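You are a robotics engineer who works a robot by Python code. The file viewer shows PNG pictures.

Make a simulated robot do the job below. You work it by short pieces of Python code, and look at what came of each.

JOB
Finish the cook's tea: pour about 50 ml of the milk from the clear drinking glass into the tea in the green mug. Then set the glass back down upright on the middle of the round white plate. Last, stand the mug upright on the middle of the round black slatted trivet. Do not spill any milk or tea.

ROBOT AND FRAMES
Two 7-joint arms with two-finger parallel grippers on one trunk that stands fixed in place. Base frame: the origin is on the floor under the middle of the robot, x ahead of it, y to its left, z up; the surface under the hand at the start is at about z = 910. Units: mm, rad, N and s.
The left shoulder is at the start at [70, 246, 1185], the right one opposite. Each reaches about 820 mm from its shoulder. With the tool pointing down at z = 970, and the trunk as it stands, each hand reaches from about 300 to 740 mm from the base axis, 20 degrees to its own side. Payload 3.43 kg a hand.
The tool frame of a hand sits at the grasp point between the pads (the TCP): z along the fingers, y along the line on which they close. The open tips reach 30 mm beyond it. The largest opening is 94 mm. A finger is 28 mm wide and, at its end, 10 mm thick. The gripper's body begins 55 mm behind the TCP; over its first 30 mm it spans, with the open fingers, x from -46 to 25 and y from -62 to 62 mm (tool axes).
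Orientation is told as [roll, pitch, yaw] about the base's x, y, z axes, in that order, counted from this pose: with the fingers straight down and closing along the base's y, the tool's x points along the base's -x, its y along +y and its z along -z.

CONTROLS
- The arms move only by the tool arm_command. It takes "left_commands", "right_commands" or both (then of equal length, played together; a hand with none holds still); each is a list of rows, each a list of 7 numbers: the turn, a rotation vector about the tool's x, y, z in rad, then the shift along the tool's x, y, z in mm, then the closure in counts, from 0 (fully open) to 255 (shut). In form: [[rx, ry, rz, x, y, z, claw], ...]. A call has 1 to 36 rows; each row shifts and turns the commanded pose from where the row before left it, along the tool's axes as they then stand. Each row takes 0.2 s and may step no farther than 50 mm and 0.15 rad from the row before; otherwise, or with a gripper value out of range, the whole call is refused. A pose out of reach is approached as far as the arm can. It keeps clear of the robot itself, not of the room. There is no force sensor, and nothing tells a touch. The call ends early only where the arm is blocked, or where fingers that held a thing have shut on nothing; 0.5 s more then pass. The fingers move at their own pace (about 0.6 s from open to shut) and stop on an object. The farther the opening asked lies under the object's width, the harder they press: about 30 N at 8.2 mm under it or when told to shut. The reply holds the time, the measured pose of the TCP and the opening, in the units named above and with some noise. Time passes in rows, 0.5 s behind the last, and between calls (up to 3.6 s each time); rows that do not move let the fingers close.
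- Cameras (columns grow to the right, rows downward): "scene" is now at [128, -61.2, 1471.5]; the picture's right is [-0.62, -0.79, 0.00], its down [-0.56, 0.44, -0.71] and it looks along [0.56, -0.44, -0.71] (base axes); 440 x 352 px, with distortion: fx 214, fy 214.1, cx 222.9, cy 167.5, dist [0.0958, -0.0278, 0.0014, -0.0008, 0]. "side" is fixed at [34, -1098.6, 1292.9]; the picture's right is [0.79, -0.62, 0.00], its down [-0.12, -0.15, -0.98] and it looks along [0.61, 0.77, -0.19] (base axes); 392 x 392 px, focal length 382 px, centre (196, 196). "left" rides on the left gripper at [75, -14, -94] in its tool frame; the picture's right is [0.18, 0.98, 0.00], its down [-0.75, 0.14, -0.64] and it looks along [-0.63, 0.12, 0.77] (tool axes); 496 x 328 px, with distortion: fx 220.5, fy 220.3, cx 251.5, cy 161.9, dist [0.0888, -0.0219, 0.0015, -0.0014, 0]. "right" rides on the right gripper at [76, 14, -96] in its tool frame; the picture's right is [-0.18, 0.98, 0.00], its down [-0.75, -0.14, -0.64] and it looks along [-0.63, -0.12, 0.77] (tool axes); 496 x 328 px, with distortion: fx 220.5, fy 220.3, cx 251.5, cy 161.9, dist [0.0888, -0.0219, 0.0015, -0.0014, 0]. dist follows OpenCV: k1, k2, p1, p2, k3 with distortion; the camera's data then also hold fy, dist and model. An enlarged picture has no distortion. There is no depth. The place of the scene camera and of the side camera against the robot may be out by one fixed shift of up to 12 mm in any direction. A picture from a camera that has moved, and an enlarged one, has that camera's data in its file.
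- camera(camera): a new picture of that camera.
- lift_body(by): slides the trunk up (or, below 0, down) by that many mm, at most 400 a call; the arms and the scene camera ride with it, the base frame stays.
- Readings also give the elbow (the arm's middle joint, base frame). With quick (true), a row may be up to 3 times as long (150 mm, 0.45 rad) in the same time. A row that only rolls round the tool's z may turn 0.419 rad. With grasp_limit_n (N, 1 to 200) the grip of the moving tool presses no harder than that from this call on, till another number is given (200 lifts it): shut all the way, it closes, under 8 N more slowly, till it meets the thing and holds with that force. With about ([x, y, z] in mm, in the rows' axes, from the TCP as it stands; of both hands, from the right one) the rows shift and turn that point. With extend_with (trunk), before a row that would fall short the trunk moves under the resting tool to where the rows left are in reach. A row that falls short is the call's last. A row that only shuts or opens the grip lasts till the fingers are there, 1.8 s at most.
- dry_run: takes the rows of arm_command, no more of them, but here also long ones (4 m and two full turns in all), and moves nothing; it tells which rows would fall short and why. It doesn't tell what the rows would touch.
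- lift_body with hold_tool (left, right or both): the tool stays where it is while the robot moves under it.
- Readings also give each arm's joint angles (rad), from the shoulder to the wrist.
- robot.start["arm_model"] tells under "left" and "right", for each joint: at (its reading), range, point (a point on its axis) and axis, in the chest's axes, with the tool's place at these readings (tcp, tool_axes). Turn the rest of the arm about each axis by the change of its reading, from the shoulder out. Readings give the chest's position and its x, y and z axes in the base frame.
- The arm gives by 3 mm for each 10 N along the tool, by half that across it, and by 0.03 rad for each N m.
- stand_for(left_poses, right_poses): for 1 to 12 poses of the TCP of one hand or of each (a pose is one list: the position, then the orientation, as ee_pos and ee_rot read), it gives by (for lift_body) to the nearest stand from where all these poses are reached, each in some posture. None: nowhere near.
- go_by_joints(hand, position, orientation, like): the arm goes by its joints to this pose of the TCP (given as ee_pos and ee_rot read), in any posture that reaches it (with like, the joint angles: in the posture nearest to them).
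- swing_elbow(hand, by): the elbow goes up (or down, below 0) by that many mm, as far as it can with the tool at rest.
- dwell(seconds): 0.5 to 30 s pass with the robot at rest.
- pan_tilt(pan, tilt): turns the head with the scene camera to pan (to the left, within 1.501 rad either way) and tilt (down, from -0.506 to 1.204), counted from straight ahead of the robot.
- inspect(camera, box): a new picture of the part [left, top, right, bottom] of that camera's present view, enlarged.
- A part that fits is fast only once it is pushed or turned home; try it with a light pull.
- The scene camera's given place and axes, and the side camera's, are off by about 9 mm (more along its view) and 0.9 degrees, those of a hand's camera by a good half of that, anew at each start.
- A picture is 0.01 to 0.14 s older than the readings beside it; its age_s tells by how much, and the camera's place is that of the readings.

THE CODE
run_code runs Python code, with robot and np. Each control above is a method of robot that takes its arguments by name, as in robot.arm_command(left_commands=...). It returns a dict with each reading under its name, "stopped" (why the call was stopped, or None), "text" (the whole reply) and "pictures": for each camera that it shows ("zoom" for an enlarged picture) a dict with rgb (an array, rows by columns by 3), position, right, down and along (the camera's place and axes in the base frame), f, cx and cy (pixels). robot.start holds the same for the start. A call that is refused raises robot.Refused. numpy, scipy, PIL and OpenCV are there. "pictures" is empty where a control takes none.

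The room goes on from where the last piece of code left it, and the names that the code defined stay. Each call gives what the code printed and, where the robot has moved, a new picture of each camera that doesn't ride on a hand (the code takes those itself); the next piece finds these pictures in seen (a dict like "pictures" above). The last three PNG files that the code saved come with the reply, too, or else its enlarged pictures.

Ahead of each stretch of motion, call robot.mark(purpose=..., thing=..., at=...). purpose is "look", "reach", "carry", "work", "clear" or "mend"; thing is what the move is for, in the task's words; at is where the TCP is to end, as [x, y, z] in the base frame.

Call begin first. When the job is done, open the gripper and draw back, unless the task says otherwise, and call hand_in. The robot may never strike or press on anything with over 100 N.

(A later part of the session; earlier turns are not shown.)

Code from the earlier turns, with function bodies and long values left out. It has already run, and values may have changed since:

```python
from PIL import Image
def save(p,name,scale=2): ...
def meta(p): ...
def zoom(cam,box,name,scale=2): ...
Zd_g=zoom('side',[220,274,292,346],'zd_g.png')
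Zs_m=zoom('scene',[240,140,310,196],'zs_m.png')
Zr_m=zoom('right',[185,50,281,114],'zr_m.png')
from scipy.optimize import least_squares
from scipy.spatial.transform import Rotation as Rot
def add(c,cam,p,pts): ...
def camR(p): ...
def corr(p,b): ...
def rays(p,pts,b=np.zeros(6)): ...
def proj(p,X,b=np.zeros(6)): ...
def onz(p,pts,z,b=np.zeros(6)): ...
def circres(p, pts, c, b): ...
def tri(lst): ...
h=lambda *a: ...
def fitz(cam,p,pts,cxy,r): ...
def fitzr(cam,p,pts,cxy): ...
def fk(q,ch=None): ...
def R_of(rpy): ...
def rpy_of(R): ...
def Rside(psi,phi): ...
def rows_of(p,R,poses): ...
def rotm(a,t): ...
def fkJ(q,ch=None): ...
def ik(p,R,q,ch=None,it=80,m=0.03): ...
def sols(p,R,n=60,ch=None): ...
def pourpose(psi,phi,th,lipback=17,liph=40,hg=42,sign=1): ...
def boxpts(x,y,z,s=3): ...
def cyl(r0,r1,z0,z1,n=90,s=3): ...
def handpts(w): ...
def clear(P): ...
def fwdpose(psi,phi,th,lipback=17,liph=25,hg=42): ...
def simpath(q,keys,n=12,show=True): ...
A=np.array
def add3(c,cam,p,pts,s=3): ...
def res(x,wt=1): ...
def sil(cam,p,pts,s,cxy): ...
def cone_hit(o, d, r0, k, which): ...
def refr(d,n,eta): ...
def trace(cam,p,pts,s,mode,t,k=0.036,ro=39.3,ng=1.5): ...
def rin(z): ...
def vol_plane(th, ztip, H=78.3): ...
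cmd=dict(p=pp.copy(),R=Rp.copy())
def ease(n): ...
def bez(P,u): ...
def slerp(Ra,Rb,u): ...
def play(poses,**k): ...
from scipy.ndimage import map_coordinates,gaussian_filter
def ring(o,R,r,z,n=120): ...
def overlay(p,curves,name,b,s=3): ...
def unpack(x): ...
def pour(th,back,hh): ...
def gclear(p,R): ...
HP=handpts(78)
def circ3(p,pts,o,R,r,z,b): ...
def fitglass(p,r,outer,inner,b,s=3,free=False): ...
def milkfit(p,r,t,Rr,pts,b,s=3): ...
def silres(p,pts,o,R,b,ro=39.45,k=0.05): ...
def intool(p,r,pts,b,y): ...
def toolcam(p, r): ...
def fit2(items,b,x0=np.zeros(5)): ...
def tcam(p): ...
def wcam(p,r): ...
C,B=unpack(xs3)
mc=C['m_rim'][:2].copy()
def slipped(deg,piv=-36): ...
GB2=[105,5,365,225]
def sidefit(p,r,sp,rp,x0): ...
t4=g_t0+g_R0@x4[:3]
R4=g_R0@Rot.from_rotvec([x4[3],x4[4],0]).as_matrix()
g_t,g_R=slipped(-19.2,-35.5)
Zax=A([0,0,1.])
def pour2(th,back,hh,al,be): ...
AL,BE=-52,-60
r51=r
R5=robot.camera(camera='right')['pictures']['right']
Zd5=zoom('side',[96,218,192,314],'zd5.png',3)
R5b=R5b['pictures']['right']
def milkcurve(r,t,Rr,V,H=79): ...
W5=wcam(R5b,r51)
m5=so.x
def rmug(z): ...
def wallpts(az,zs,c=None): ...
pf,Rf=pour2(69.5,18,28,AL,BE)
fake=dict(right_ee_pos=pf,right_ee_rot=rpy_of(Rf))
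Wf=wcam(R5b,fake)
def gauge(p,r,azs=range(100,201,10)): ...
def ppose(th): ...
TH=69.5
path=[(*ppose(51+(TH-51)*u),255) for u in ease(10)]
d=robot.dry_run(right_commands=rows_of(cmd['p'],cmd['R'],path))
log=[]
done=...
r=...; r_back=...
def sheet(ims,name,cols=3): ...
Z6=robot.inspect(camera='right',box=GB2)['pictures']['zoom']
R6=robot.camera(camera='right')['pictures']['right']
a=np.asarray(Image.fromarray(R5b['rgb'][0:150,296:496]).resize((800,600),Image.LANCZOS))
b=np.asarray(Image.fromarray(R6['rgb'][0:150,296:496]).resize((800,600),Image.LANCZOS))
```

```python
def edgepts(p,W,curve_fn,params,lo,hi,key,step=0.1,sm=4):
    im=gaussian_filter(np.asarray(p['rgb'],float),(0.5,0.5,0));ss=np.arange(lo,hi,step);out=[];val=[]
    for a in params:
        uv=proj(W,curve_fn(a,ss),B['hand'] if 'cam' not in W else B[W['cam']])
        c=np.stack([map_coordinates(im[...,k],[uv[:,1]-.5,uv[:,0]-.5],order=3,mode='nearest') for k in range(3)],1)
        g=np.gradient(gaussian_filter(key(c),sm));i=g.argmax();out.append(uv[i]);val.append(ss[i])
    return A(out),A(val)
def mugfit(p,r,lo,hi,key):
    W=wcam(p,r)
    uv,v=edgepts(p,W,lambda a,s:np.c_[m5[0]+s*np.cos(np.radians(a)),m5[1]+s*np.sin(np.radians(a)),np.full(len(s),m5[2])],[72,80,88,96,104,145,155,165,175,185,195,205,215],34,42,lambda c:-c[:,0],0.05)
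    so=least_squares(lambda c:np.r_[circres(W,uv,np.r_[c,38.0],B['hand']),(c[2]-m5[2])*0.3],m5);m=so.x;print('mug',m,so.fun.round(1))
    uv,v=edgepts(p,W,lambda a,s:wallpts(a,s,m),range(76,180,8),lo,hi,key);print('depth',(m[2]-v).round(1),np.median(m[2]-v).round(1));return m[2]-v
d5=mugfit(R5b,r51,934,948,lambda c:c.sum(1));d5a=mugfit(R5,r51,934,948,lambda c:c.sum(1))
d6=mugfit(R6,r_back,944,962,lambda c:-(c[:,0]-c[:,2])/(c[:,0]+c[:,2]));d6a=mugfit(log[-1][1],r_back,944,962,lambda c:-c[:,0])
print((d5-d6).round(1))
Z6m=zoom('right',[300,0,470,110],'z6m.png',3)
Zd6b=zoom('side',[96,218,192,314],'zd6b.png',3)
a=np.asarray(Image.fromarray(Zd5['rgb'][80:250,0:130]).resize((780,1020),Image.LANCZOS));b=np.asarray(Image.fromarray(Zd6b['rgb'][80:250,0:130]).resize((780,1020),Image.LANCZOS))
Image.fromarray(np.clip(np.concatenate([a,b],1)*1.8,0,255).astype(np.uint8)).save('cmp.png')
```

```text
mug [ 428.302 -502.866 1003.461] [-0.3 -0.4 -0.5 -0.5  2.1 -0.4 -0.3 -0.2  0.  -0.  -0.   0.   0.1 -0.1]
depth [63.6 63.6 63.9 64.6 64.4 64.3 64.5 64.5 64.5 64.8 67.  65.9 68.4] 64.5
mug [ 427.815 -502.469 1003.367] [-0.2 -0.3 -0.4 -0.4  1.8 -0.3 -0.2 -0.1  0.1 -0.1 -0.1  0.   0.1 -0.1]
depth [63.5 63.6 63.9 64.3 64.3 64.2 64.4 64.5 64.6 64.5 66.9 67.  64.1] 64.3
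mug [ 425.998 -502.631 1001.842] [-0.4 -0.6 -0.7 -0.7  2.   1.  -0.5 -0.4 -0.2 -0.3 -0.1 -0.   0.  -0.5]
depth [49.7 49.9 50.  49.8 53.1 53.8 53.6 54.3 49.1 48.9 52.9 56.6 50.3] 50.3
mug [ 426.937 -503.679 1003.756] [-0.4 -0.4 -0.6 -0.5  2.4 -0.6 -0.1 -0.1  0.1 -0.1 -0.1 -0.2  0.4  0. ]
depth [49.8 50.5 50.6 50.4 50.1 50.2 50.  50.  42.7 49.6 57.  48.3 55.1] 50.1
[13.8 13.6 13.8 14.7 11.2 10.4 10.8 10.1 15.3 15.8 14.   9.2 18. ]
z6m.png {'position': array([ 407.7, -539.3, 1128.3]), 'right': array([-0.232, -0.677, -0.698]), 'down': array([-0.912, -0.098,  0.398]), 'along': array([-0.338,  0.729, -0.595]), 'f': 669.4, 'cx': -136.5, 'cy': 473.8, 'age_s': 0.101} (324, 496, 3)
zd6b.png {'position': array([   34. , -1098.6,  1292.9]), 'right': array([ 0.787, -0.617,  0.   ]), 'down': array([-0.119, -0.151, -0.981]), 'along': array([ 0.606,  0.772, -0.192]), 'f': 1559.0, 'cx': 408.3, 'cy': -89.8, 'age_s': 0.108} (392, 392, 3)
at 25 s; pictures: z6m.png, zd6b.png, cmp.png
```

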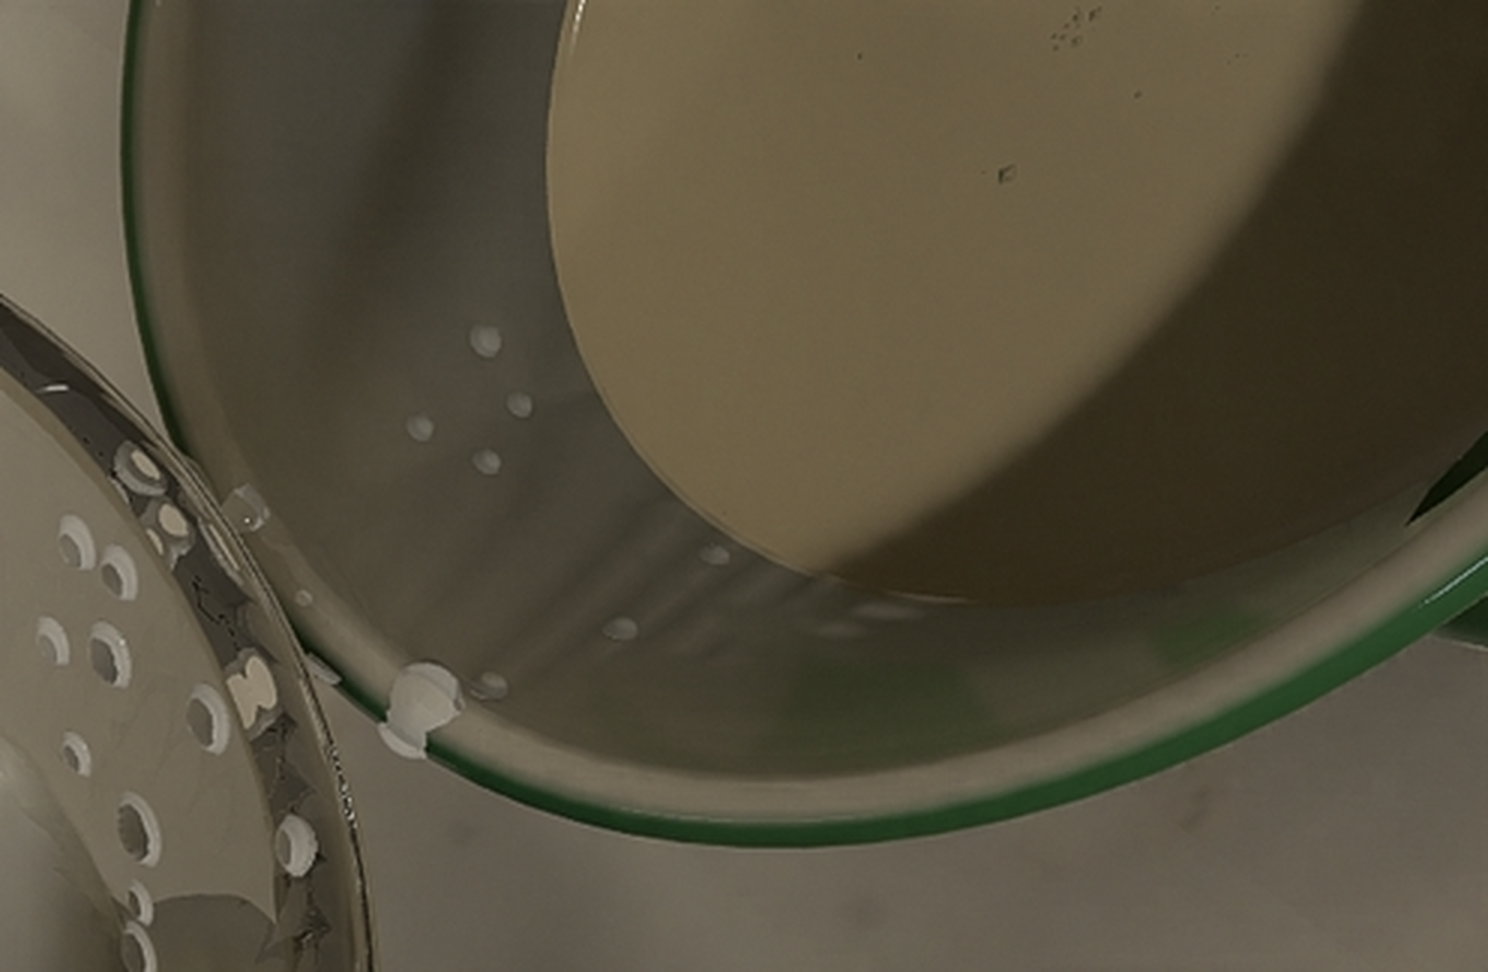

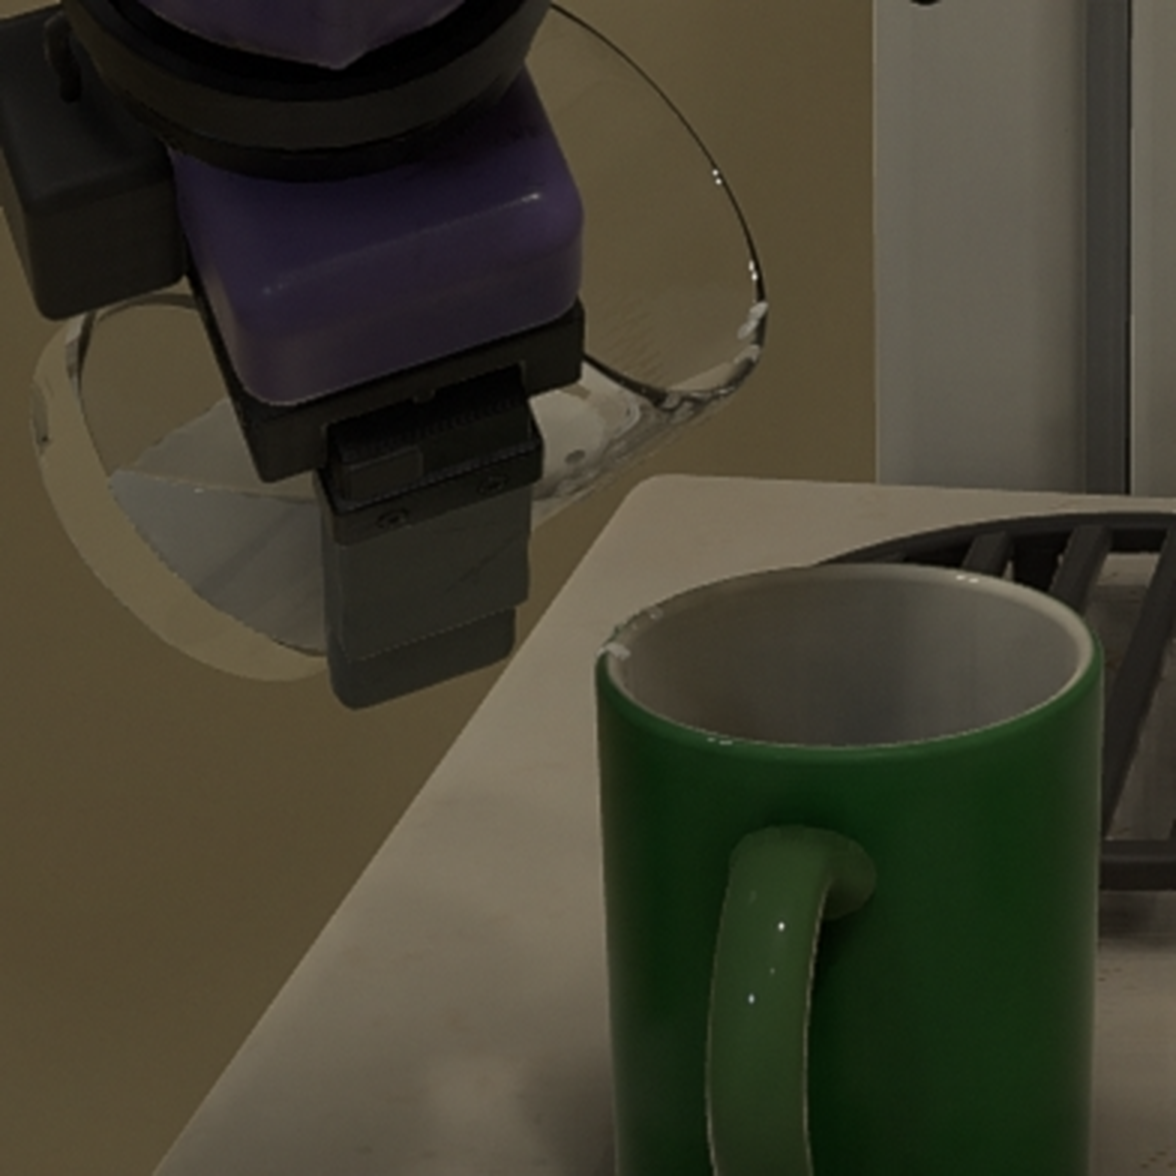

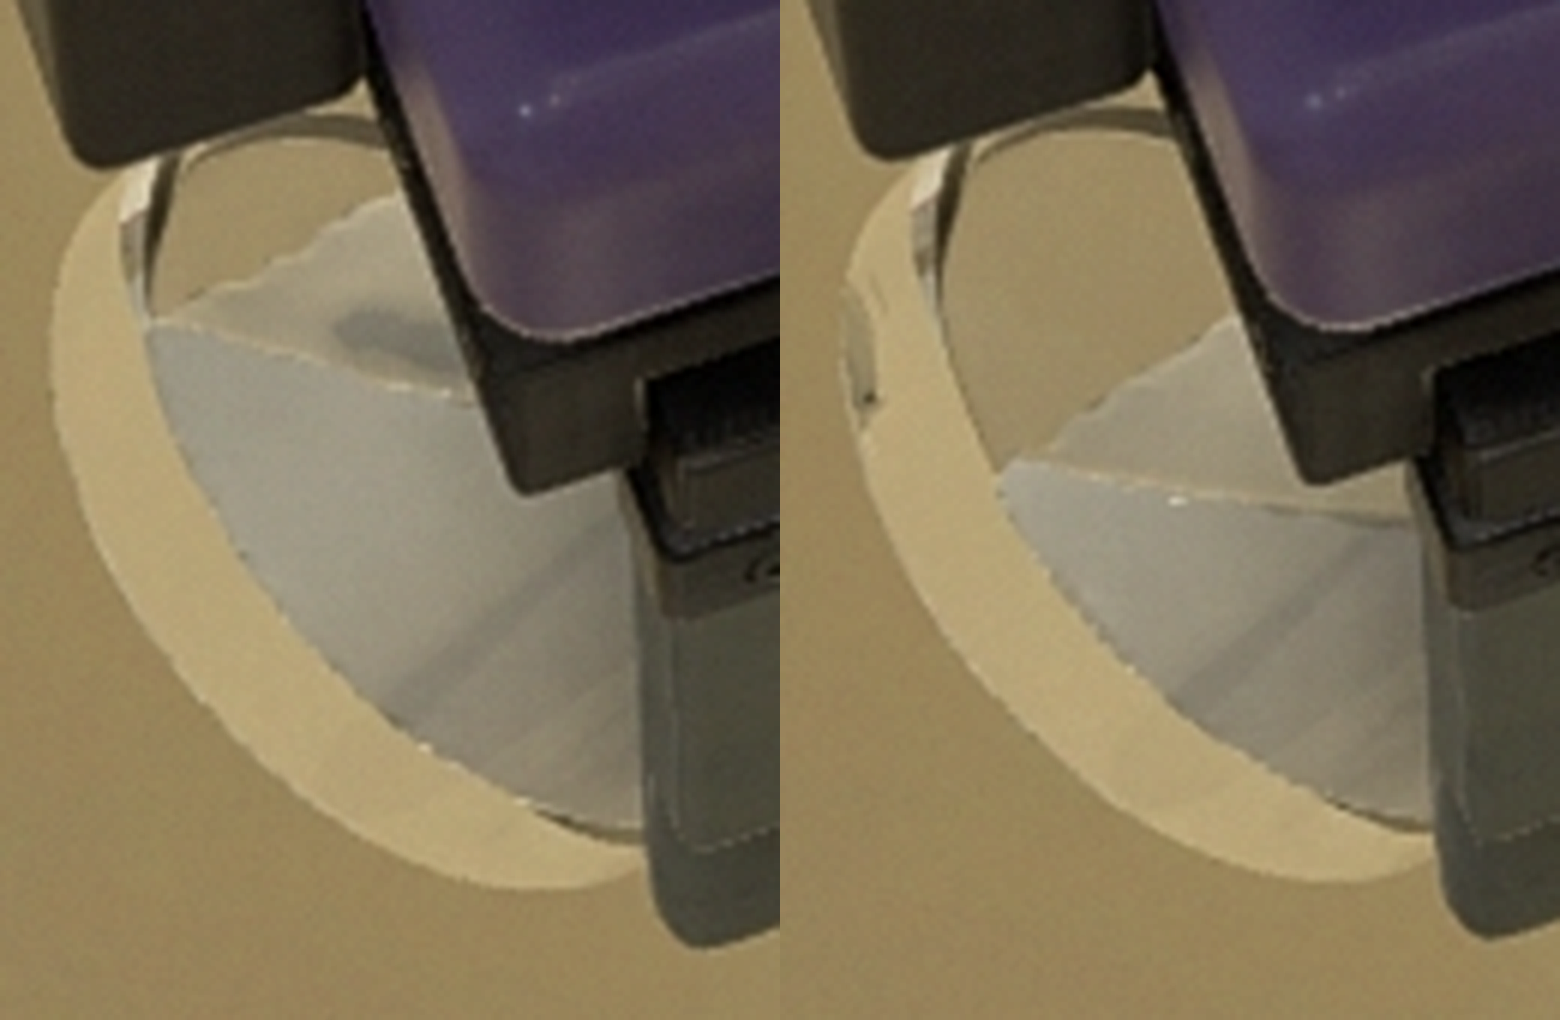

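```python
def upright(o,psi):
    R=rotm(Zax,np.radians(psi))@g_R.T;return A(o,float)-R@g_t,R
pu,Ru=upright([432,-466,1122],2)
path=[(bez([cmd['p'],cmd['p']+[12,-3,24],pu],u),slerp(cmd['R'],Ru,u),255) for u in ease(11)]
ok=True
for p,R,_ in path:
    g=gclear(p,R);f=clear(np.r_[HP['fing'],HP['body']]@R.T+p);print(p.round(0),g,f);ok&=min(*g[0],*f)>=10
d=robot.dry_run(right_commands=rows_of(cmd['p'],cmd['R'],path));print(d['text'])
assert ok and d['text'].startswith('every')
robot.mark(purpose='carry',thing='clear drinking glass',at=[726,-556,957])
r=play(path);r_up=r
Z7=robot.inspect(camera='right',box=GB2)['pictures']['zoom']
overlay(tcam(Z7),[(ring(t4,R4,39.4,-0.7),'yellow'),(ring(t4,R4,rin(-63),-63),'red'),(ring(t4,R4,rin(-66),-66),'cyan')],'o7.png',B['hand'])
Zd7=zoom('side',[125,200,197,272],'zd7.png',3)
Zs7=zoom('scene',[235,115,315,179],'zs7.png',3)
```

```text
[ 369. -447. 1055.] ((23, 66), 992) (11, 54)
[ 371. -448. 1058.] ((24, 69), 994) (7, 55)
[ 374. -448. 1062.] ((24, 72), 998) (8, 55)
[ 378. -450. 1066.] ((22, 73), 1003) (12, 54)
[ 384. -452. 1070.] ((16, 70), 1008) (15, 52)
[ 391. -455. 1074.] ((10, 64), 1014) (22, 50)
[ 398. -458. 1076.] ((15, 58), 1019) (33, 50)
[ 406. -461. 1078.] ((20, 55), 1024) (42, 54)
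[ 413. -464. 1079.] ((24, 54), 1028) (48, 59)
[ 417. -466. 1079.] ((27, 54), 1031) (49, 63)
[ 419. -467. 1079.] ((28, 54), 1032) (49, 64)
every row is in reach
Traceback (most recent call last):
  File "code36", line 10, in <module>
    assert ok and d['text'].startswith('every')
           ^^^^^^^^^^^^^^^^^^^^^^^^^^^^^^^^^^^^
AssertionError
at 25 s; pictures: scene, side
```

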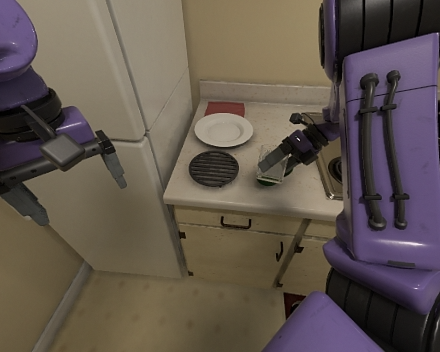

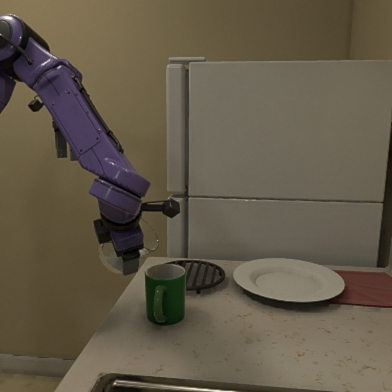

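```python
pu,Ru=upright([440,-462,1126],2)
path=[(bez([cmd['p'],cmd['p']+[0,3,42],pu],u),slerp(cmd['R'],Ru,u),255) for u in ease(11)]
ok=True
for p,R,_ in path:
    g=gclear(p,R);f=clear(np.r_[HP['fing'],HP['body']]@R.T+p);print(p.round(0),g,f);ok&=min(*g[0],*f)>=10
d=robot.dry_run(right_commands=rows_of(cmd['p'],cmd['R'],path));print(d['text'])
assert ok and d['text'].startswith('every')
robot.mark(purpose='carry',thing='clear drinking glass',at=[726,-556,957])
r=play(path);r_up=r
Z7=robot.inspect(camera='right',box=GB2)['pictures']['zoom']
overlay(tcam(Z7),[(ring(t4,R4,39.4,-0.7),'yellow'),(ring(t4,R4,rin(-63),-63),'red'),(ring(t4,R4,rin(-66),-66),'cyan')],'o7.png',B['hand'])
Zd7=zoom('side',[125,200,197,272],'zd7.png',3)
Zs7=zoom('scene',[225,115,315,187],'zs7.png',3)
```

```text
[ 369. -447. 1055.] ((24, 67), 993) (12, 55)
[ 369. -447. 1060.] ((27, 72), 997) (10, 57)
[ 370. -447. 1067.] ((30, 77), 1003) (15, 60)
[ 374. -447. 1074.] ((30, 80), 1011) (22, 61)
[ 379. -448. 1080.] ((25, 78), 1018) (25, 62)
[ 387. -451. 1084.] ((21, 72), 1024) (32, 60)
[ 397. -454. 1086.] ((25, 67), 1029) (41, 60)
[ 408. -457. 1086.] ((28, 64), 1032) (49, 63)
[ 417. -460. 1085.] ((30, 62), 1034) (54, 67)
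[ 425. -462. 1084.] ((31, 62), 1035) (53, 71)
[ 427. -463. 1083.] ((32, 62), 1036) (52, 72)
every row is in reach
t 27.9 stopped None pos [ 426.9 -462.6 1082.8] err [-0.3  0.6 -0.3] roterr [ 0.004 -0.003 -0.003] w 77.9 q [2.625, -0.183, -0.942, 2.309, 2.133, -1.194, 1.326] elbow [225.6, -215.8, 1428.6] chest [0.5, -0.5, 1186.1]
zd7.png {'position': array([   34. , -1098.6,  1292.9]), 'right': array([ 0.787, -0.617,  0.   ]), 'down': array([-0.119, -0.151, -0.981]), 'along': array([ 0.606,  0.772, -0.192]), 'f': 2078.7, 'cx': 386.6, 'cy': -21.8, 'age_s': 0.1} (392, 392, 3)
zs7.png {'position': array([ 128.3,  -61.8, 1471.3]), 'right': array([-0.617, -0.787, -0.   ]), 'down': array([-0.556,  0.436, -0.708]), 'along': array([ 0.557, -0.436, -0.707]), 'f': 1046.8, 'cx': -7.0, 'cy': 255.3, 'age_s': 0.086} (351, 440, 3)
at 28 s; pictures: scene, side, o7.png, zd7.png, zs7.png
```

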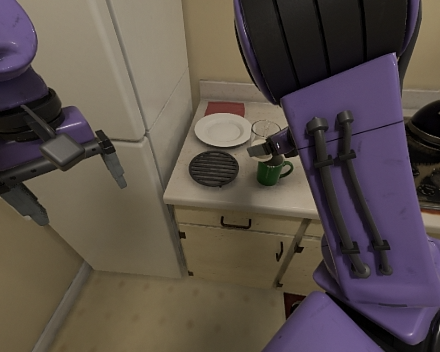

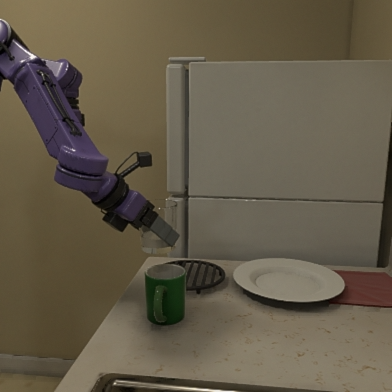

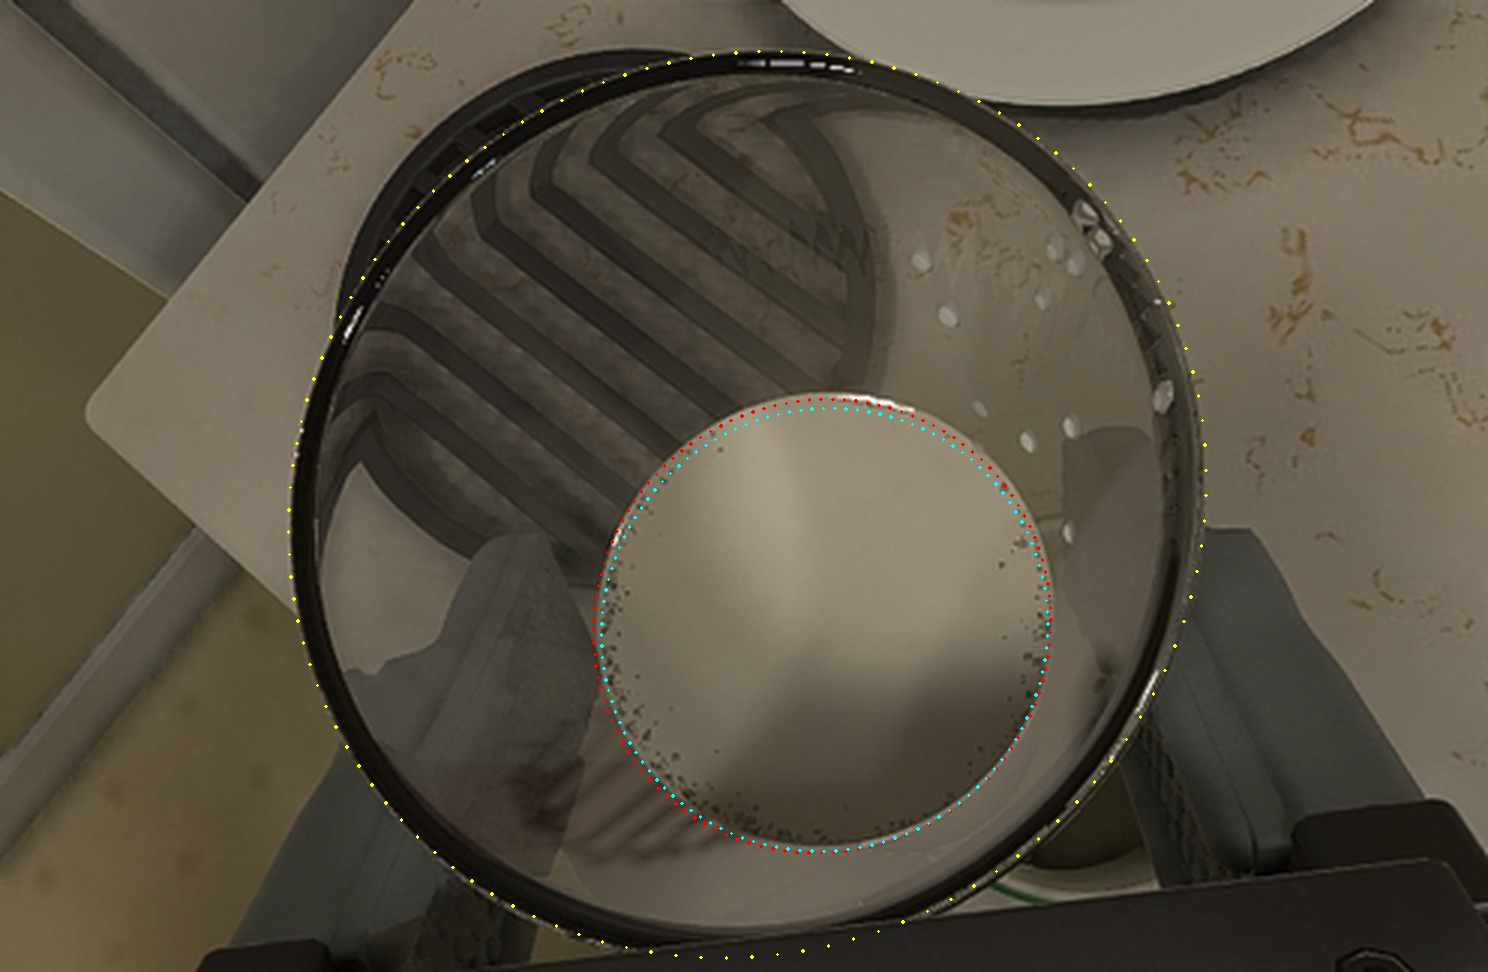

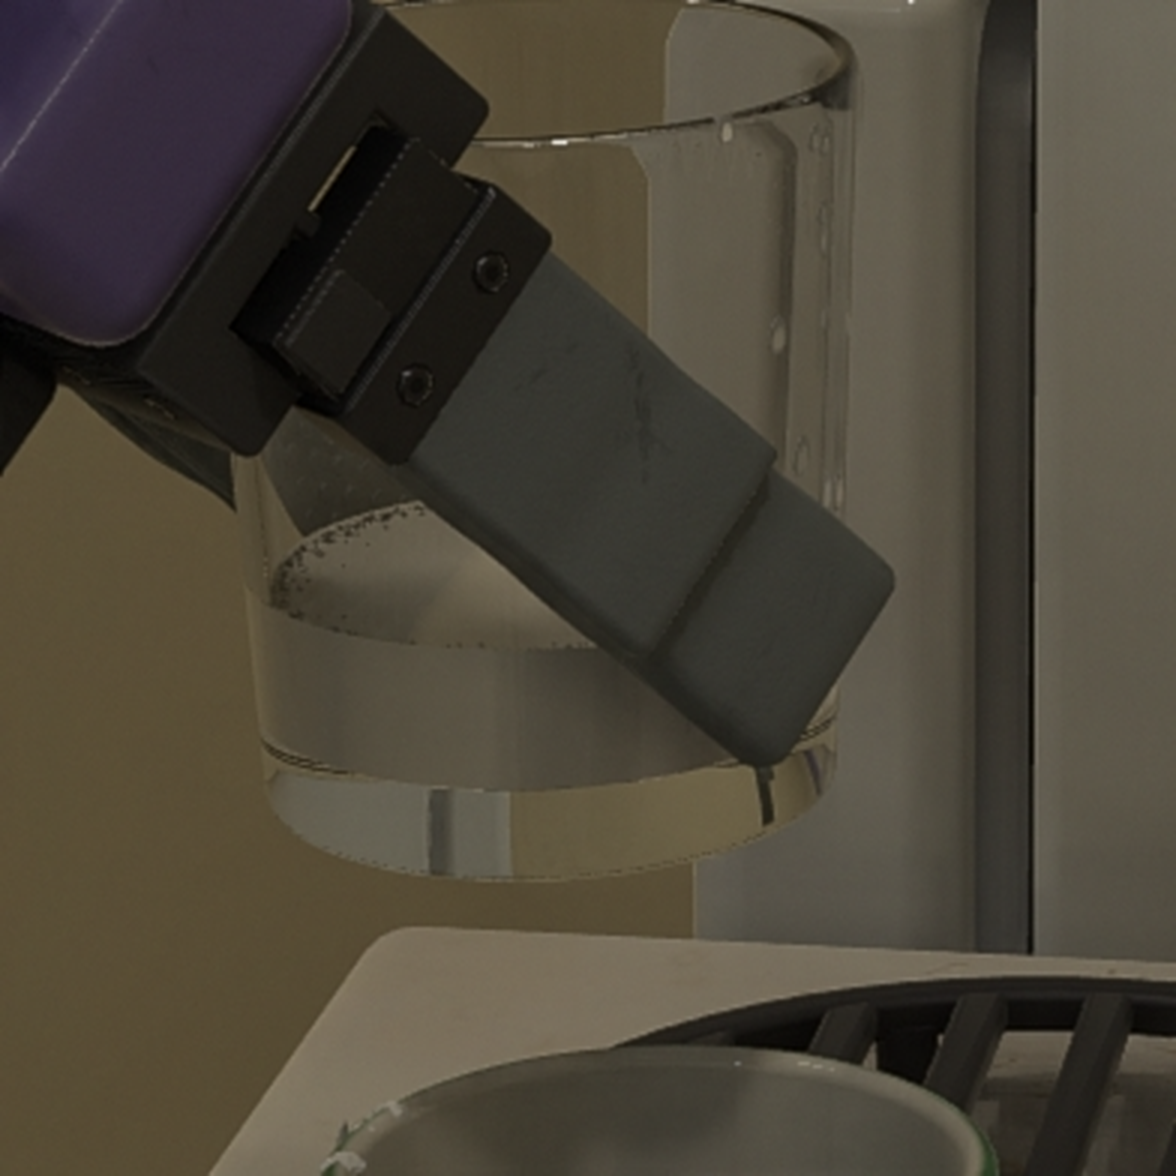

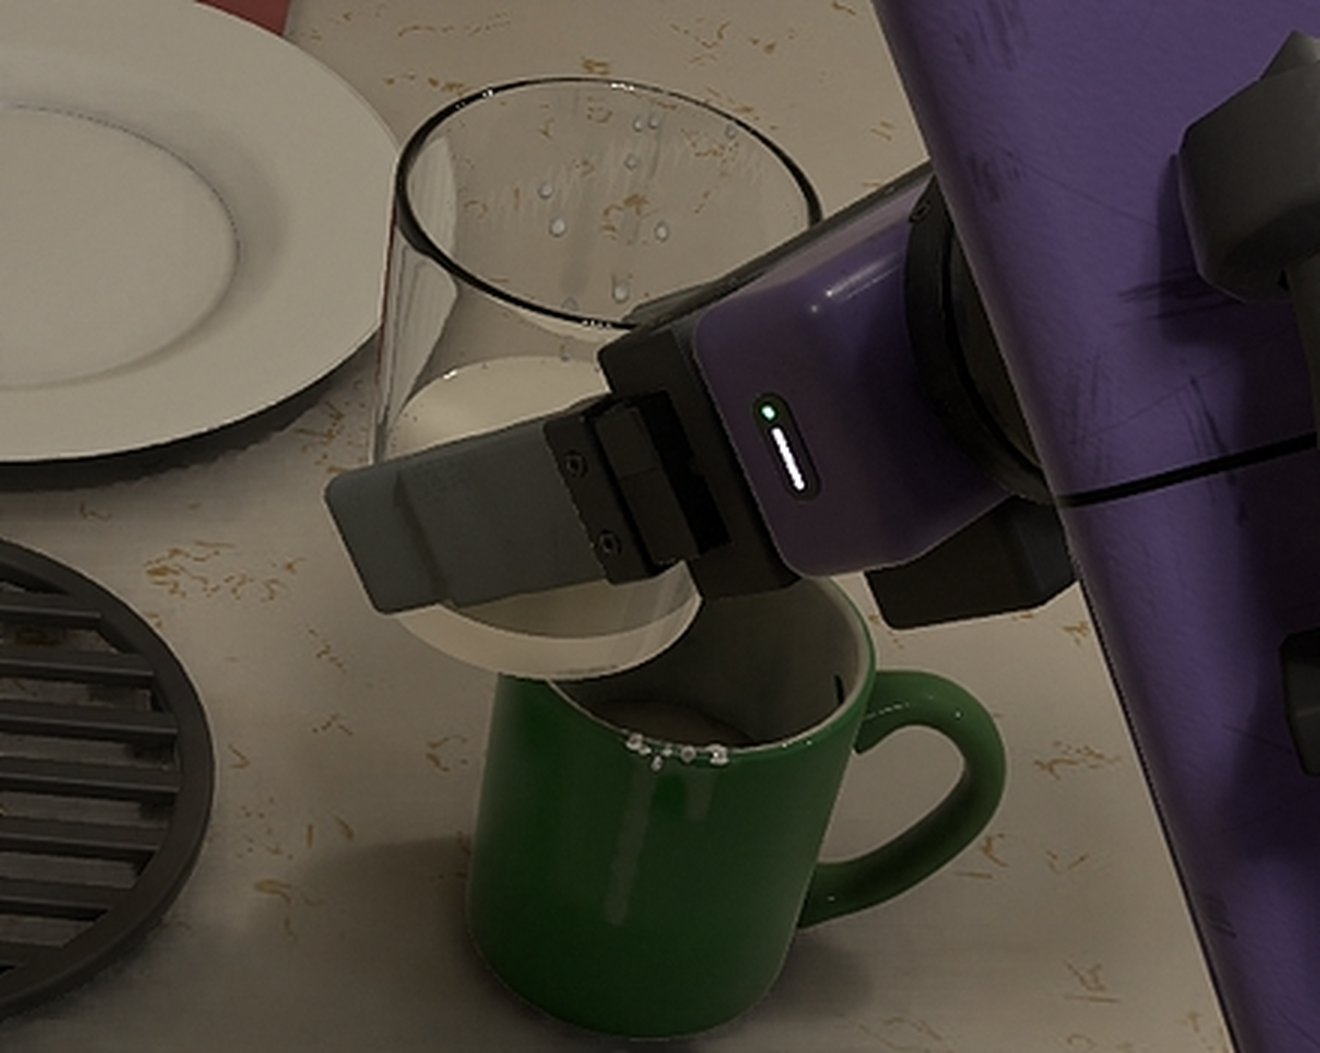

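```python
Zd8=zoom('side',[125,194,195,264],'zd8.png',3)
Zs8=zoom('scene',[240,140,310,196],'zs8.png',3)
def crop(p,box,s,gain=2.5): return np.clip(np.asarray(Image.fromarray(p['rgb'][box[1]:box[3],box[0]:box[2]]).resize(((box[2]-box[0])*s,(box[3]-box[1])*s),Image.LANCZOS))*gain,0,255).astype(np.uint8)
bx=(130,125,280,180)
Image.fromarray(np.concatenate([crop(Zs_m,bx,8),crop(Zs8,bx,8)],0)).save('cmp.png')
```

```text
zd8.png {'position': array([   34. , -1098.6,  1292.9]), 'right': array([ 0.787, -0.617,  0.   ]), 'down': array([-0.119, -0.151, -0.981]), 'along': array([ 0.606,  0.772, -0.192]), 'f': 2138.1, 'cx': 397.6, 'cy': 11.2, 'age_s': 0.1} (392, 392, 3)
zs8.png {'position': array([ 128.3,  -61.8, 1471.3]), 'right': array([-0.617, -0.787, -0.   ]), 'down': array([-0.556,  0.436, -0.708]), 'along': array([ 0.557, -0.436, -0.707]), 'f': 1342.8, 'cx': -103.2, 'cy': 172.2, 'age_s': 0.086} (351, 440, 3)
at 28 s; pictures: zd8.png, zs8.png, cmp.png
```

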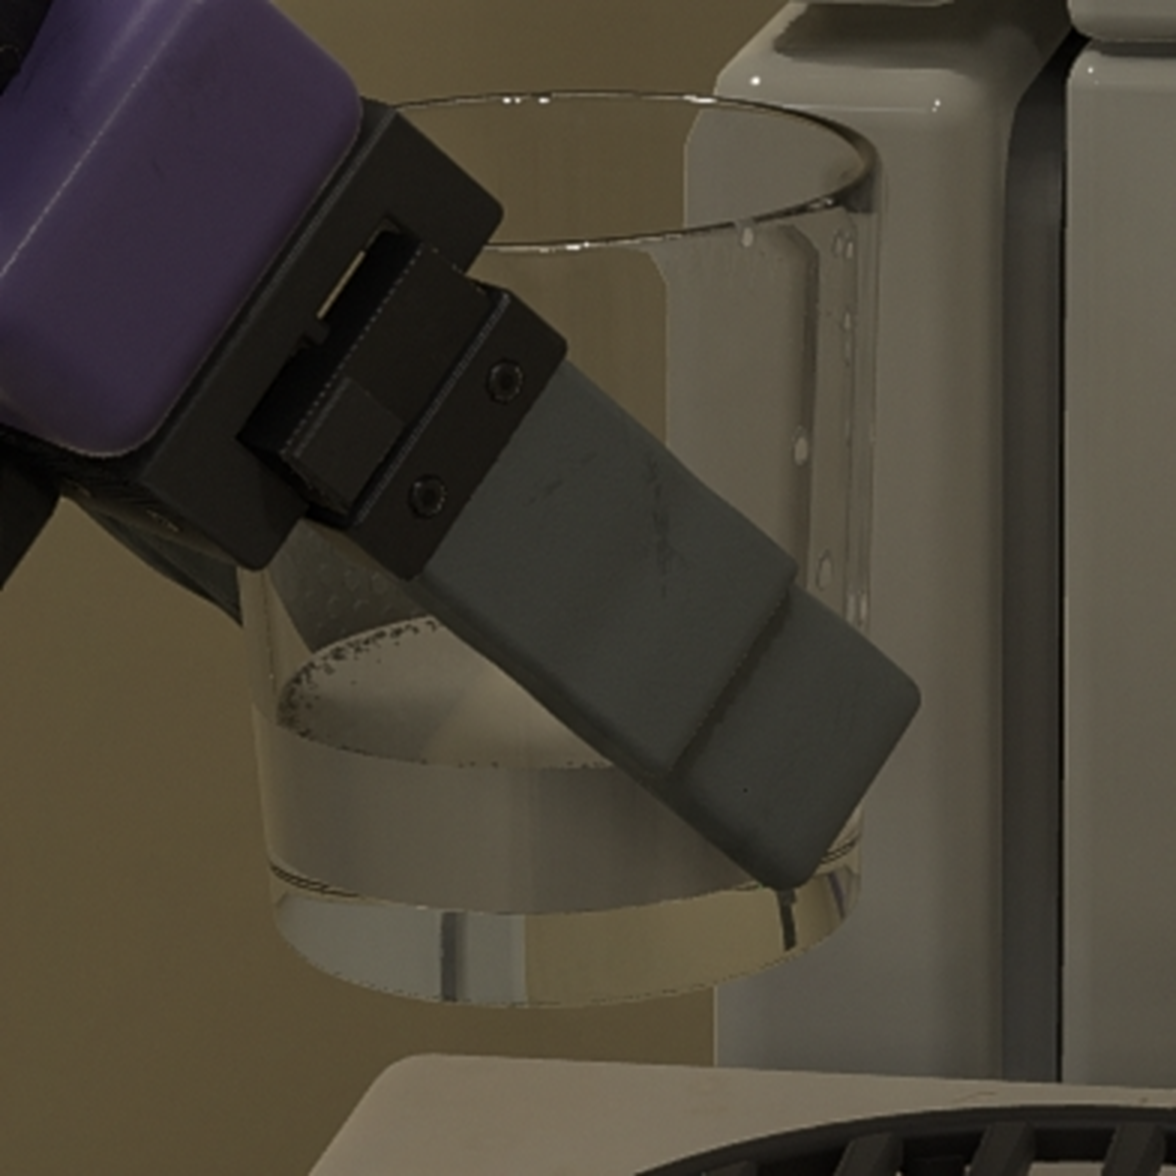

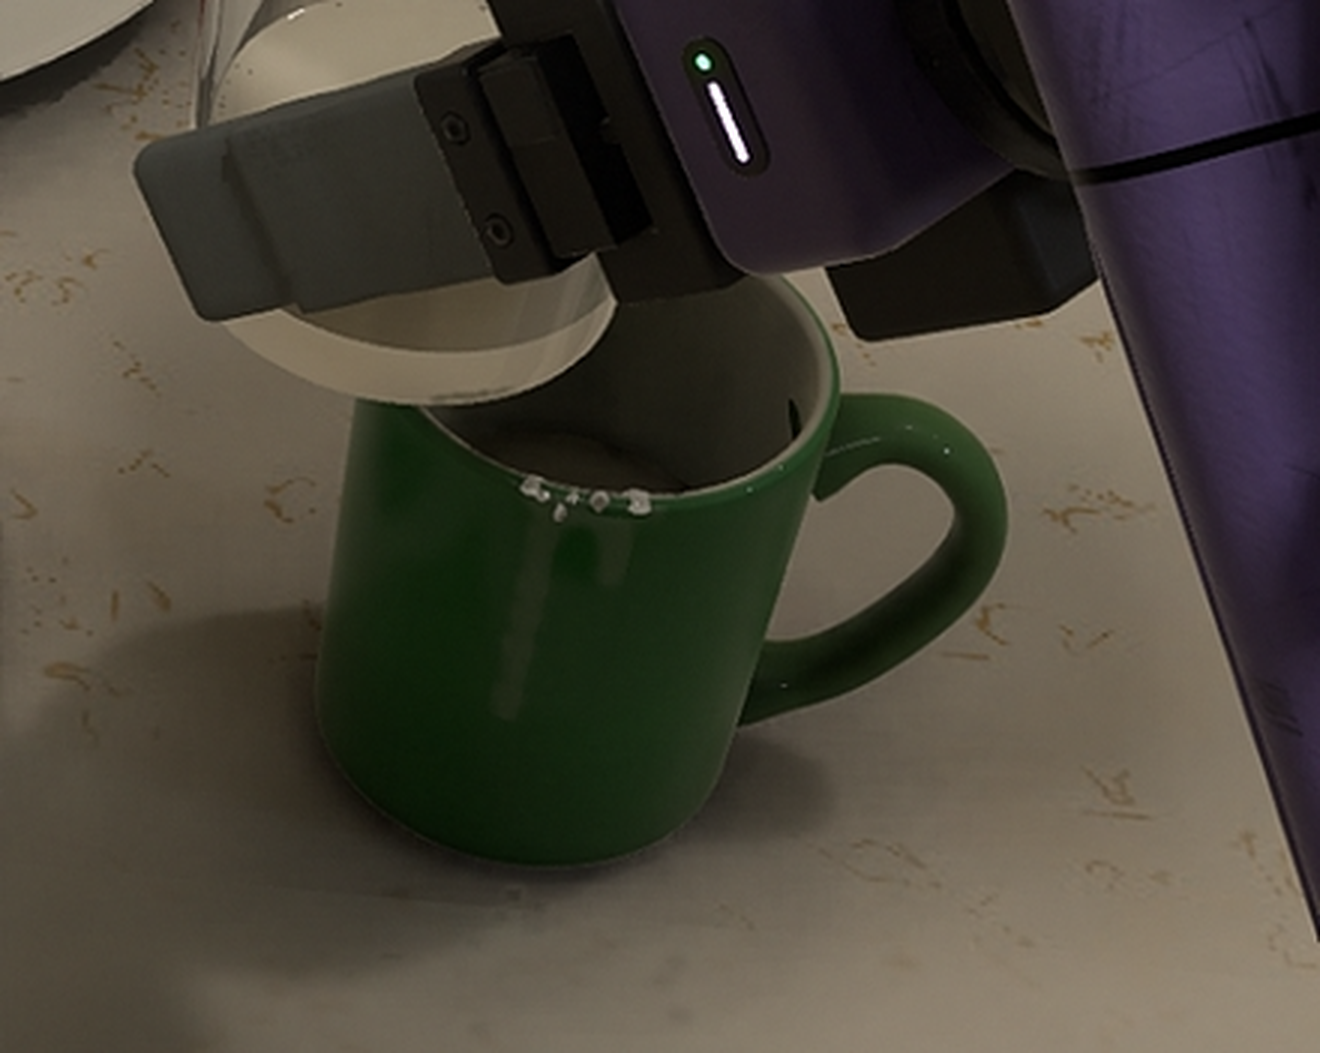

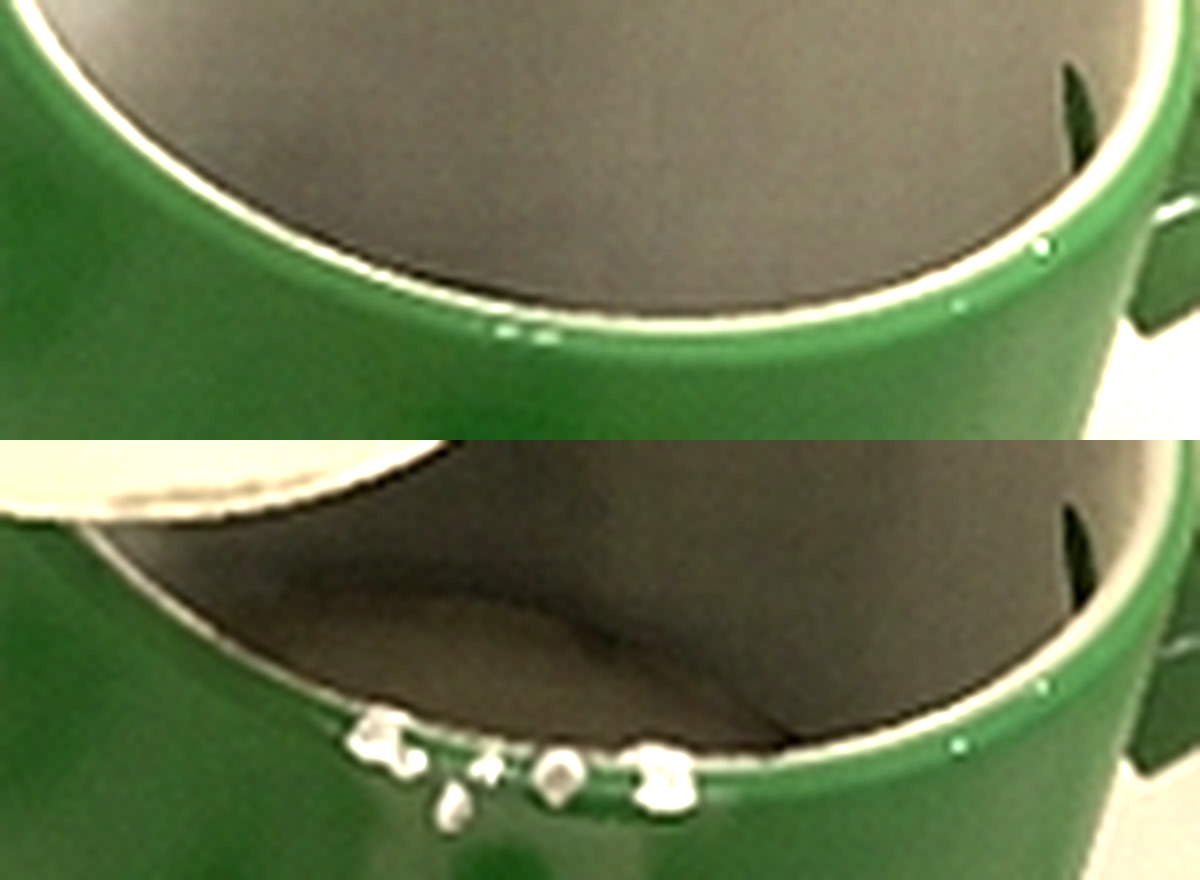

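```python
def fz(p,pts,b,c):
    return A([least_squares(lambda z:circres(p,A([pt]),np.r_[c,z[0],rmug(z[0])],b),[945]).x[0] for pt in pts])
o8=A([130,125.])
print('before',C['m_rim'][2]-fz(Zs_m,A([(370,262),(440,272),(500,285)])/8+o8,B['scene'],mc))
print('after',C['m_rim'][2]-fz(Zs_m,A([(300,157),(380,148),(440,150),(500,162),(600,198),(700,245),(780,292)])/8+o8,B['scene'],mc))
print('start right',C['m_rim'][2]-fz(wcam(Zr_m,robot.start),A([(398,290),(420,360),(480,422),(570,450),(650,432),(710,380)])/2,B['right'],mc))
W=wcam(Z6m,r_back)
rp=A([(143,10),(132,150),(145,300),(178,420),(500,765),(620,810),(760,823),(900,811),(1050,772),(1200,712),(1350,630),(1470,548)])/3
so=least_squares(lambda c:circres(W,rp,np.r_[c,38.0],B['hand']),m5);m6=so.x;print(m6,so.fun.round(2))
tp=A([(566,5),(547,170),(562,300),(610,415),(700,515),(820,578),(950,602),(1080,599),(1230,565),(1380,497)])/3
so=least_squares(lambda c:circres(W,tp,np.r_[m6[:2],c],B['hand']),[950,34]);print('tea depth,r',m6[2]-so.x[0],so.x[1],so.fun.round(2),m6[2]-fz(W,tp,B['hand'],m6[:2]))
# glass from the side
pm=A(r_up['right_ee_pos']);Rm=R_of(r_up['right_ee_rot']);o0=pm+Rm@g_t
sp8=A([(237,575),(251,700),(264,820),(273,905),(882,220),(875,450),(868,620),(862,800),(859,890)])/3;rp8=A([(420,103),(600,92),(750,100),(850,131)])/3
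vd=np.r_[(o0-Zd8['position'])[:2],0];vd/=np.linalg.norm(vd);rt=np.cross(vd,Zax)
def gp(x): return o0+rt*x[0]+Zax*x[1],Rot.from_rotvec(vd*x[2]+rt*x[3]).as_matrix()
def f(x):
    o,R=gp(x);return np.r_[silres(Zd8,sp8,o,R,B['side']),circ3(Zd8,rp8,o,R,38.1,-0.7,B['side'])-1.0,circ3(Zd8,A([(520,243),(650,234),(780,212)])/3,o,R,38.1,-0.7,B['side'])+1.0]
so=least_squares(f,np.zeros(4));print(so.x[:2],np.degrees(so.x[2:]),so.fun.round(2));o,R=gp(so.x);print('axis',R[:,2])
def nearz(p,pts,o,R,b):
    oc,D=rays(p,pts,b);oc=R.T@(oc-o);out=[]
    for d in D@R:
        X,n=cone_hit(oc,d,39.5,0.05,-1);d=refr(d,n,1/1.5);X,n=cone_hit(X,d,36.7,0.05,-1);out.append(X[2])
    return A(out).round(1)
print('top',nearz(Zd8,A([(300,739),(400,759),(520,769),(600,768)])/3,o,R,B['side']),'floor',nearz(Zd8,A([(400,905),(520,913),(650,906)])/3,o,R,B['side']))
print('top0',nearz(Zd_g,A([(270,520),(350,535),(420,539),(500,528)])/2,C['g_rim'][:3],np.eye(3),B['side']),'floor0',nearz(Zd_g,A([(250,673),(330,695),(400,700),(480,690)])/2,C['g_rim'][:3],np.eye(3),B['side']))
```

```text
before [62.74  62.986 63.091]
after [52.728 52.04  51.805 52.034 52.798 53.066 52.766]
start right [63.689 62.799 63.065 62.623 62.139 61.075]
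[ 426.484 -502.812 1001.255] [ 0.01  0.08  0.02 -0.11 -0.3   0.17  0.16  0.13 -0.03 -0.07 -0.06 -0.01]
tea depth,r 51.99247982231657 34.520987661010025 [ 0.22 -0.01 -0.01 -0.03 -0.08 -0.13 -0.18 -0.    0.17  0.07] [49.849 50.369 50.257 50.13  49.947 49.63  49.153 46.746 41.916 35.893]
[1.494 0.586] [-0.89   1.129] [ 0.57  0.3   0.09 -0.04  0.2   0.28  0.13  0.13  0.13 -0.14  0.02  0.34 -0.09  0.08 -0.06  0.02]
axis [-0.024 -0.008  1.   ]
top [-63.  -62.2 -62.4 -62.6] floor [-80.3 -80.  -80.1]
top0 [-51.6 -51.2 -51.3 -51.4] floor0 [-80.1 -80.  -80.  -79.9]
at 28 s; pictures: none, as the robot has not moved
```

```python
from scipy.optimize import brentq
from scipy.interpolate import RegularGridInterpolator
H=80;V0=vol_plane(0,-51.3,H);V1=vol_plane(0,-62.4,H);print(V0,V1)
def volh(th,hd):
    tt=np.radians(th);zt=hd/(np.cos(tt)-0.05*np.sin(tt));return vol_plane(th,max(zt,-79),H)
ths=np.arange(45,81,1.0);Vs=np.arange(20,110,3.0)
HT=RegularGridInterpolator((ths,Vs),A([[brentq(lambda x:volh(t,x)-v,-60,60) for v in Vs] for t in ths]))
def sim(V,ts,an,k,h0,pw):
    out=[];T=np.arange(0,ts[-1]+0.8,0.02)
    for t in T:
        hd=HT((np.interp(t-0.33,ts,an)-0.7,V));V-=0.02*k*max(hd-h0,0)**pw;out.append(V)
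    return T,A(out)
ts1=np.r_[np.arange(11)*0.2,3.6+np.arange(6)*0.2];an1=np.r_[51,51+18.5*ease(10),69.5,69.5-18.5*ease(5)]
def prof(TH,hold): 
    an=np.r_[58,58+(TH-58)*ease(6),[TH]*hold,TH-(TH-55)*ease(4)];return np.arange(len(an))*0.2,an
for k,pw in((1.5,2),(3,2),(8,2),(5,1.5),(12,1.5)):
    h0=brentq(lambda h0:sim(V0,ts1,an1,k,h0,pw)[1][-1]-V1,-3,8,xtol=0.01);T,V=sim(V0,ts1,an1,k,h0,pw)
    print(k,pw,round(h0,2),'between pics',round(np.interp(2.5,T,V)-np.interp(3.3,T,V),1),'after',round(np.interp(3.3,T,V)-V1,1),[(TH,round(float(V1-sim(V1,*prof(TH,3),k,h0,pw)[1][-1]),1)) for TH in(72.5,73,73.5,74,75)])
for th in (50,58,64,69,74):
    for bk in (6,0,-4):
        for hh in range(20,80,2):
            p,R=pour2(th,bk,hh,AL,BE);g=gclear(p,R);f_=clear(np.r_[HP['fing'],HP['body'],HP['cam']]@R.T+p)
            if hh>20 and min(*g[0],*f_)>=9: print(th,bk,hh,g,f_);break
```

```text
100.70392866504683 60.72857170409651
1.5 2 2.14 between pics 7.5 after 2.5 [(72.5, 9.3), (73, 10.8), (73.5, 12.4), (74, 14.0), (75, 17.3)]
3 2 2.74 between pics 5.3 after 1.5 [(72.5, 9.6), (73, 11.3), (73.5, 13.1), (74, 14.8), (75, 18.3)]
8 2 3.17 between pics 2.9 after 0.7 [(72.5, 10.4), (73, 12.3), (73.5, 14.1), (74, 15.9), (75, 19.5)]
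5 1.5 2.97 between pics 6.7 after 1.7 [(72.5, 9.6), (73, 11.3), (73.5, 13.0), (74, 14.6), (75, 18.0)]
12 1.5 3.34 between pics 3.1 after 0.5 [(72.5, 10.6), (73, 12.4), (73.5, 14.3), (74, 16.1), (75, 19.6)]
50 6 58 ((24, 67), 1006) (9, 51)
50 0 60 ((22, 65), 1008) (10, 48)
50 -4 60 ((19, 63), 1008) (9, 46)
58 6 52 ((27, 66), 1010) (9, 52)
58 0 54 ((26, 65), 1012) (10, 50)
58 -4 54 ((24, 63), 1012) (10, 47)
64 6 46 ((27, 63), 1012) (10, 52)
64 0 48 ((27, 62), 1014) (9, 49)
64 -4 48 ((25, 61), 1014) (9, 47)
69 6 36 ((22, 55), 1010) (9, 47)
69 0 44 ((28, 60), 1018) (9, 49)
69 -4 46 ((28, 61), 1020) (10, 48)
74 6 26 ((16, 46), 1007) (9, 40)
74 0 38 ((26, 55), 1019) (9, 47)
74 -4 40 ((27, 56), 1021) (9, 46)
at 28 s; pictures: none, as the robot has not moved
```

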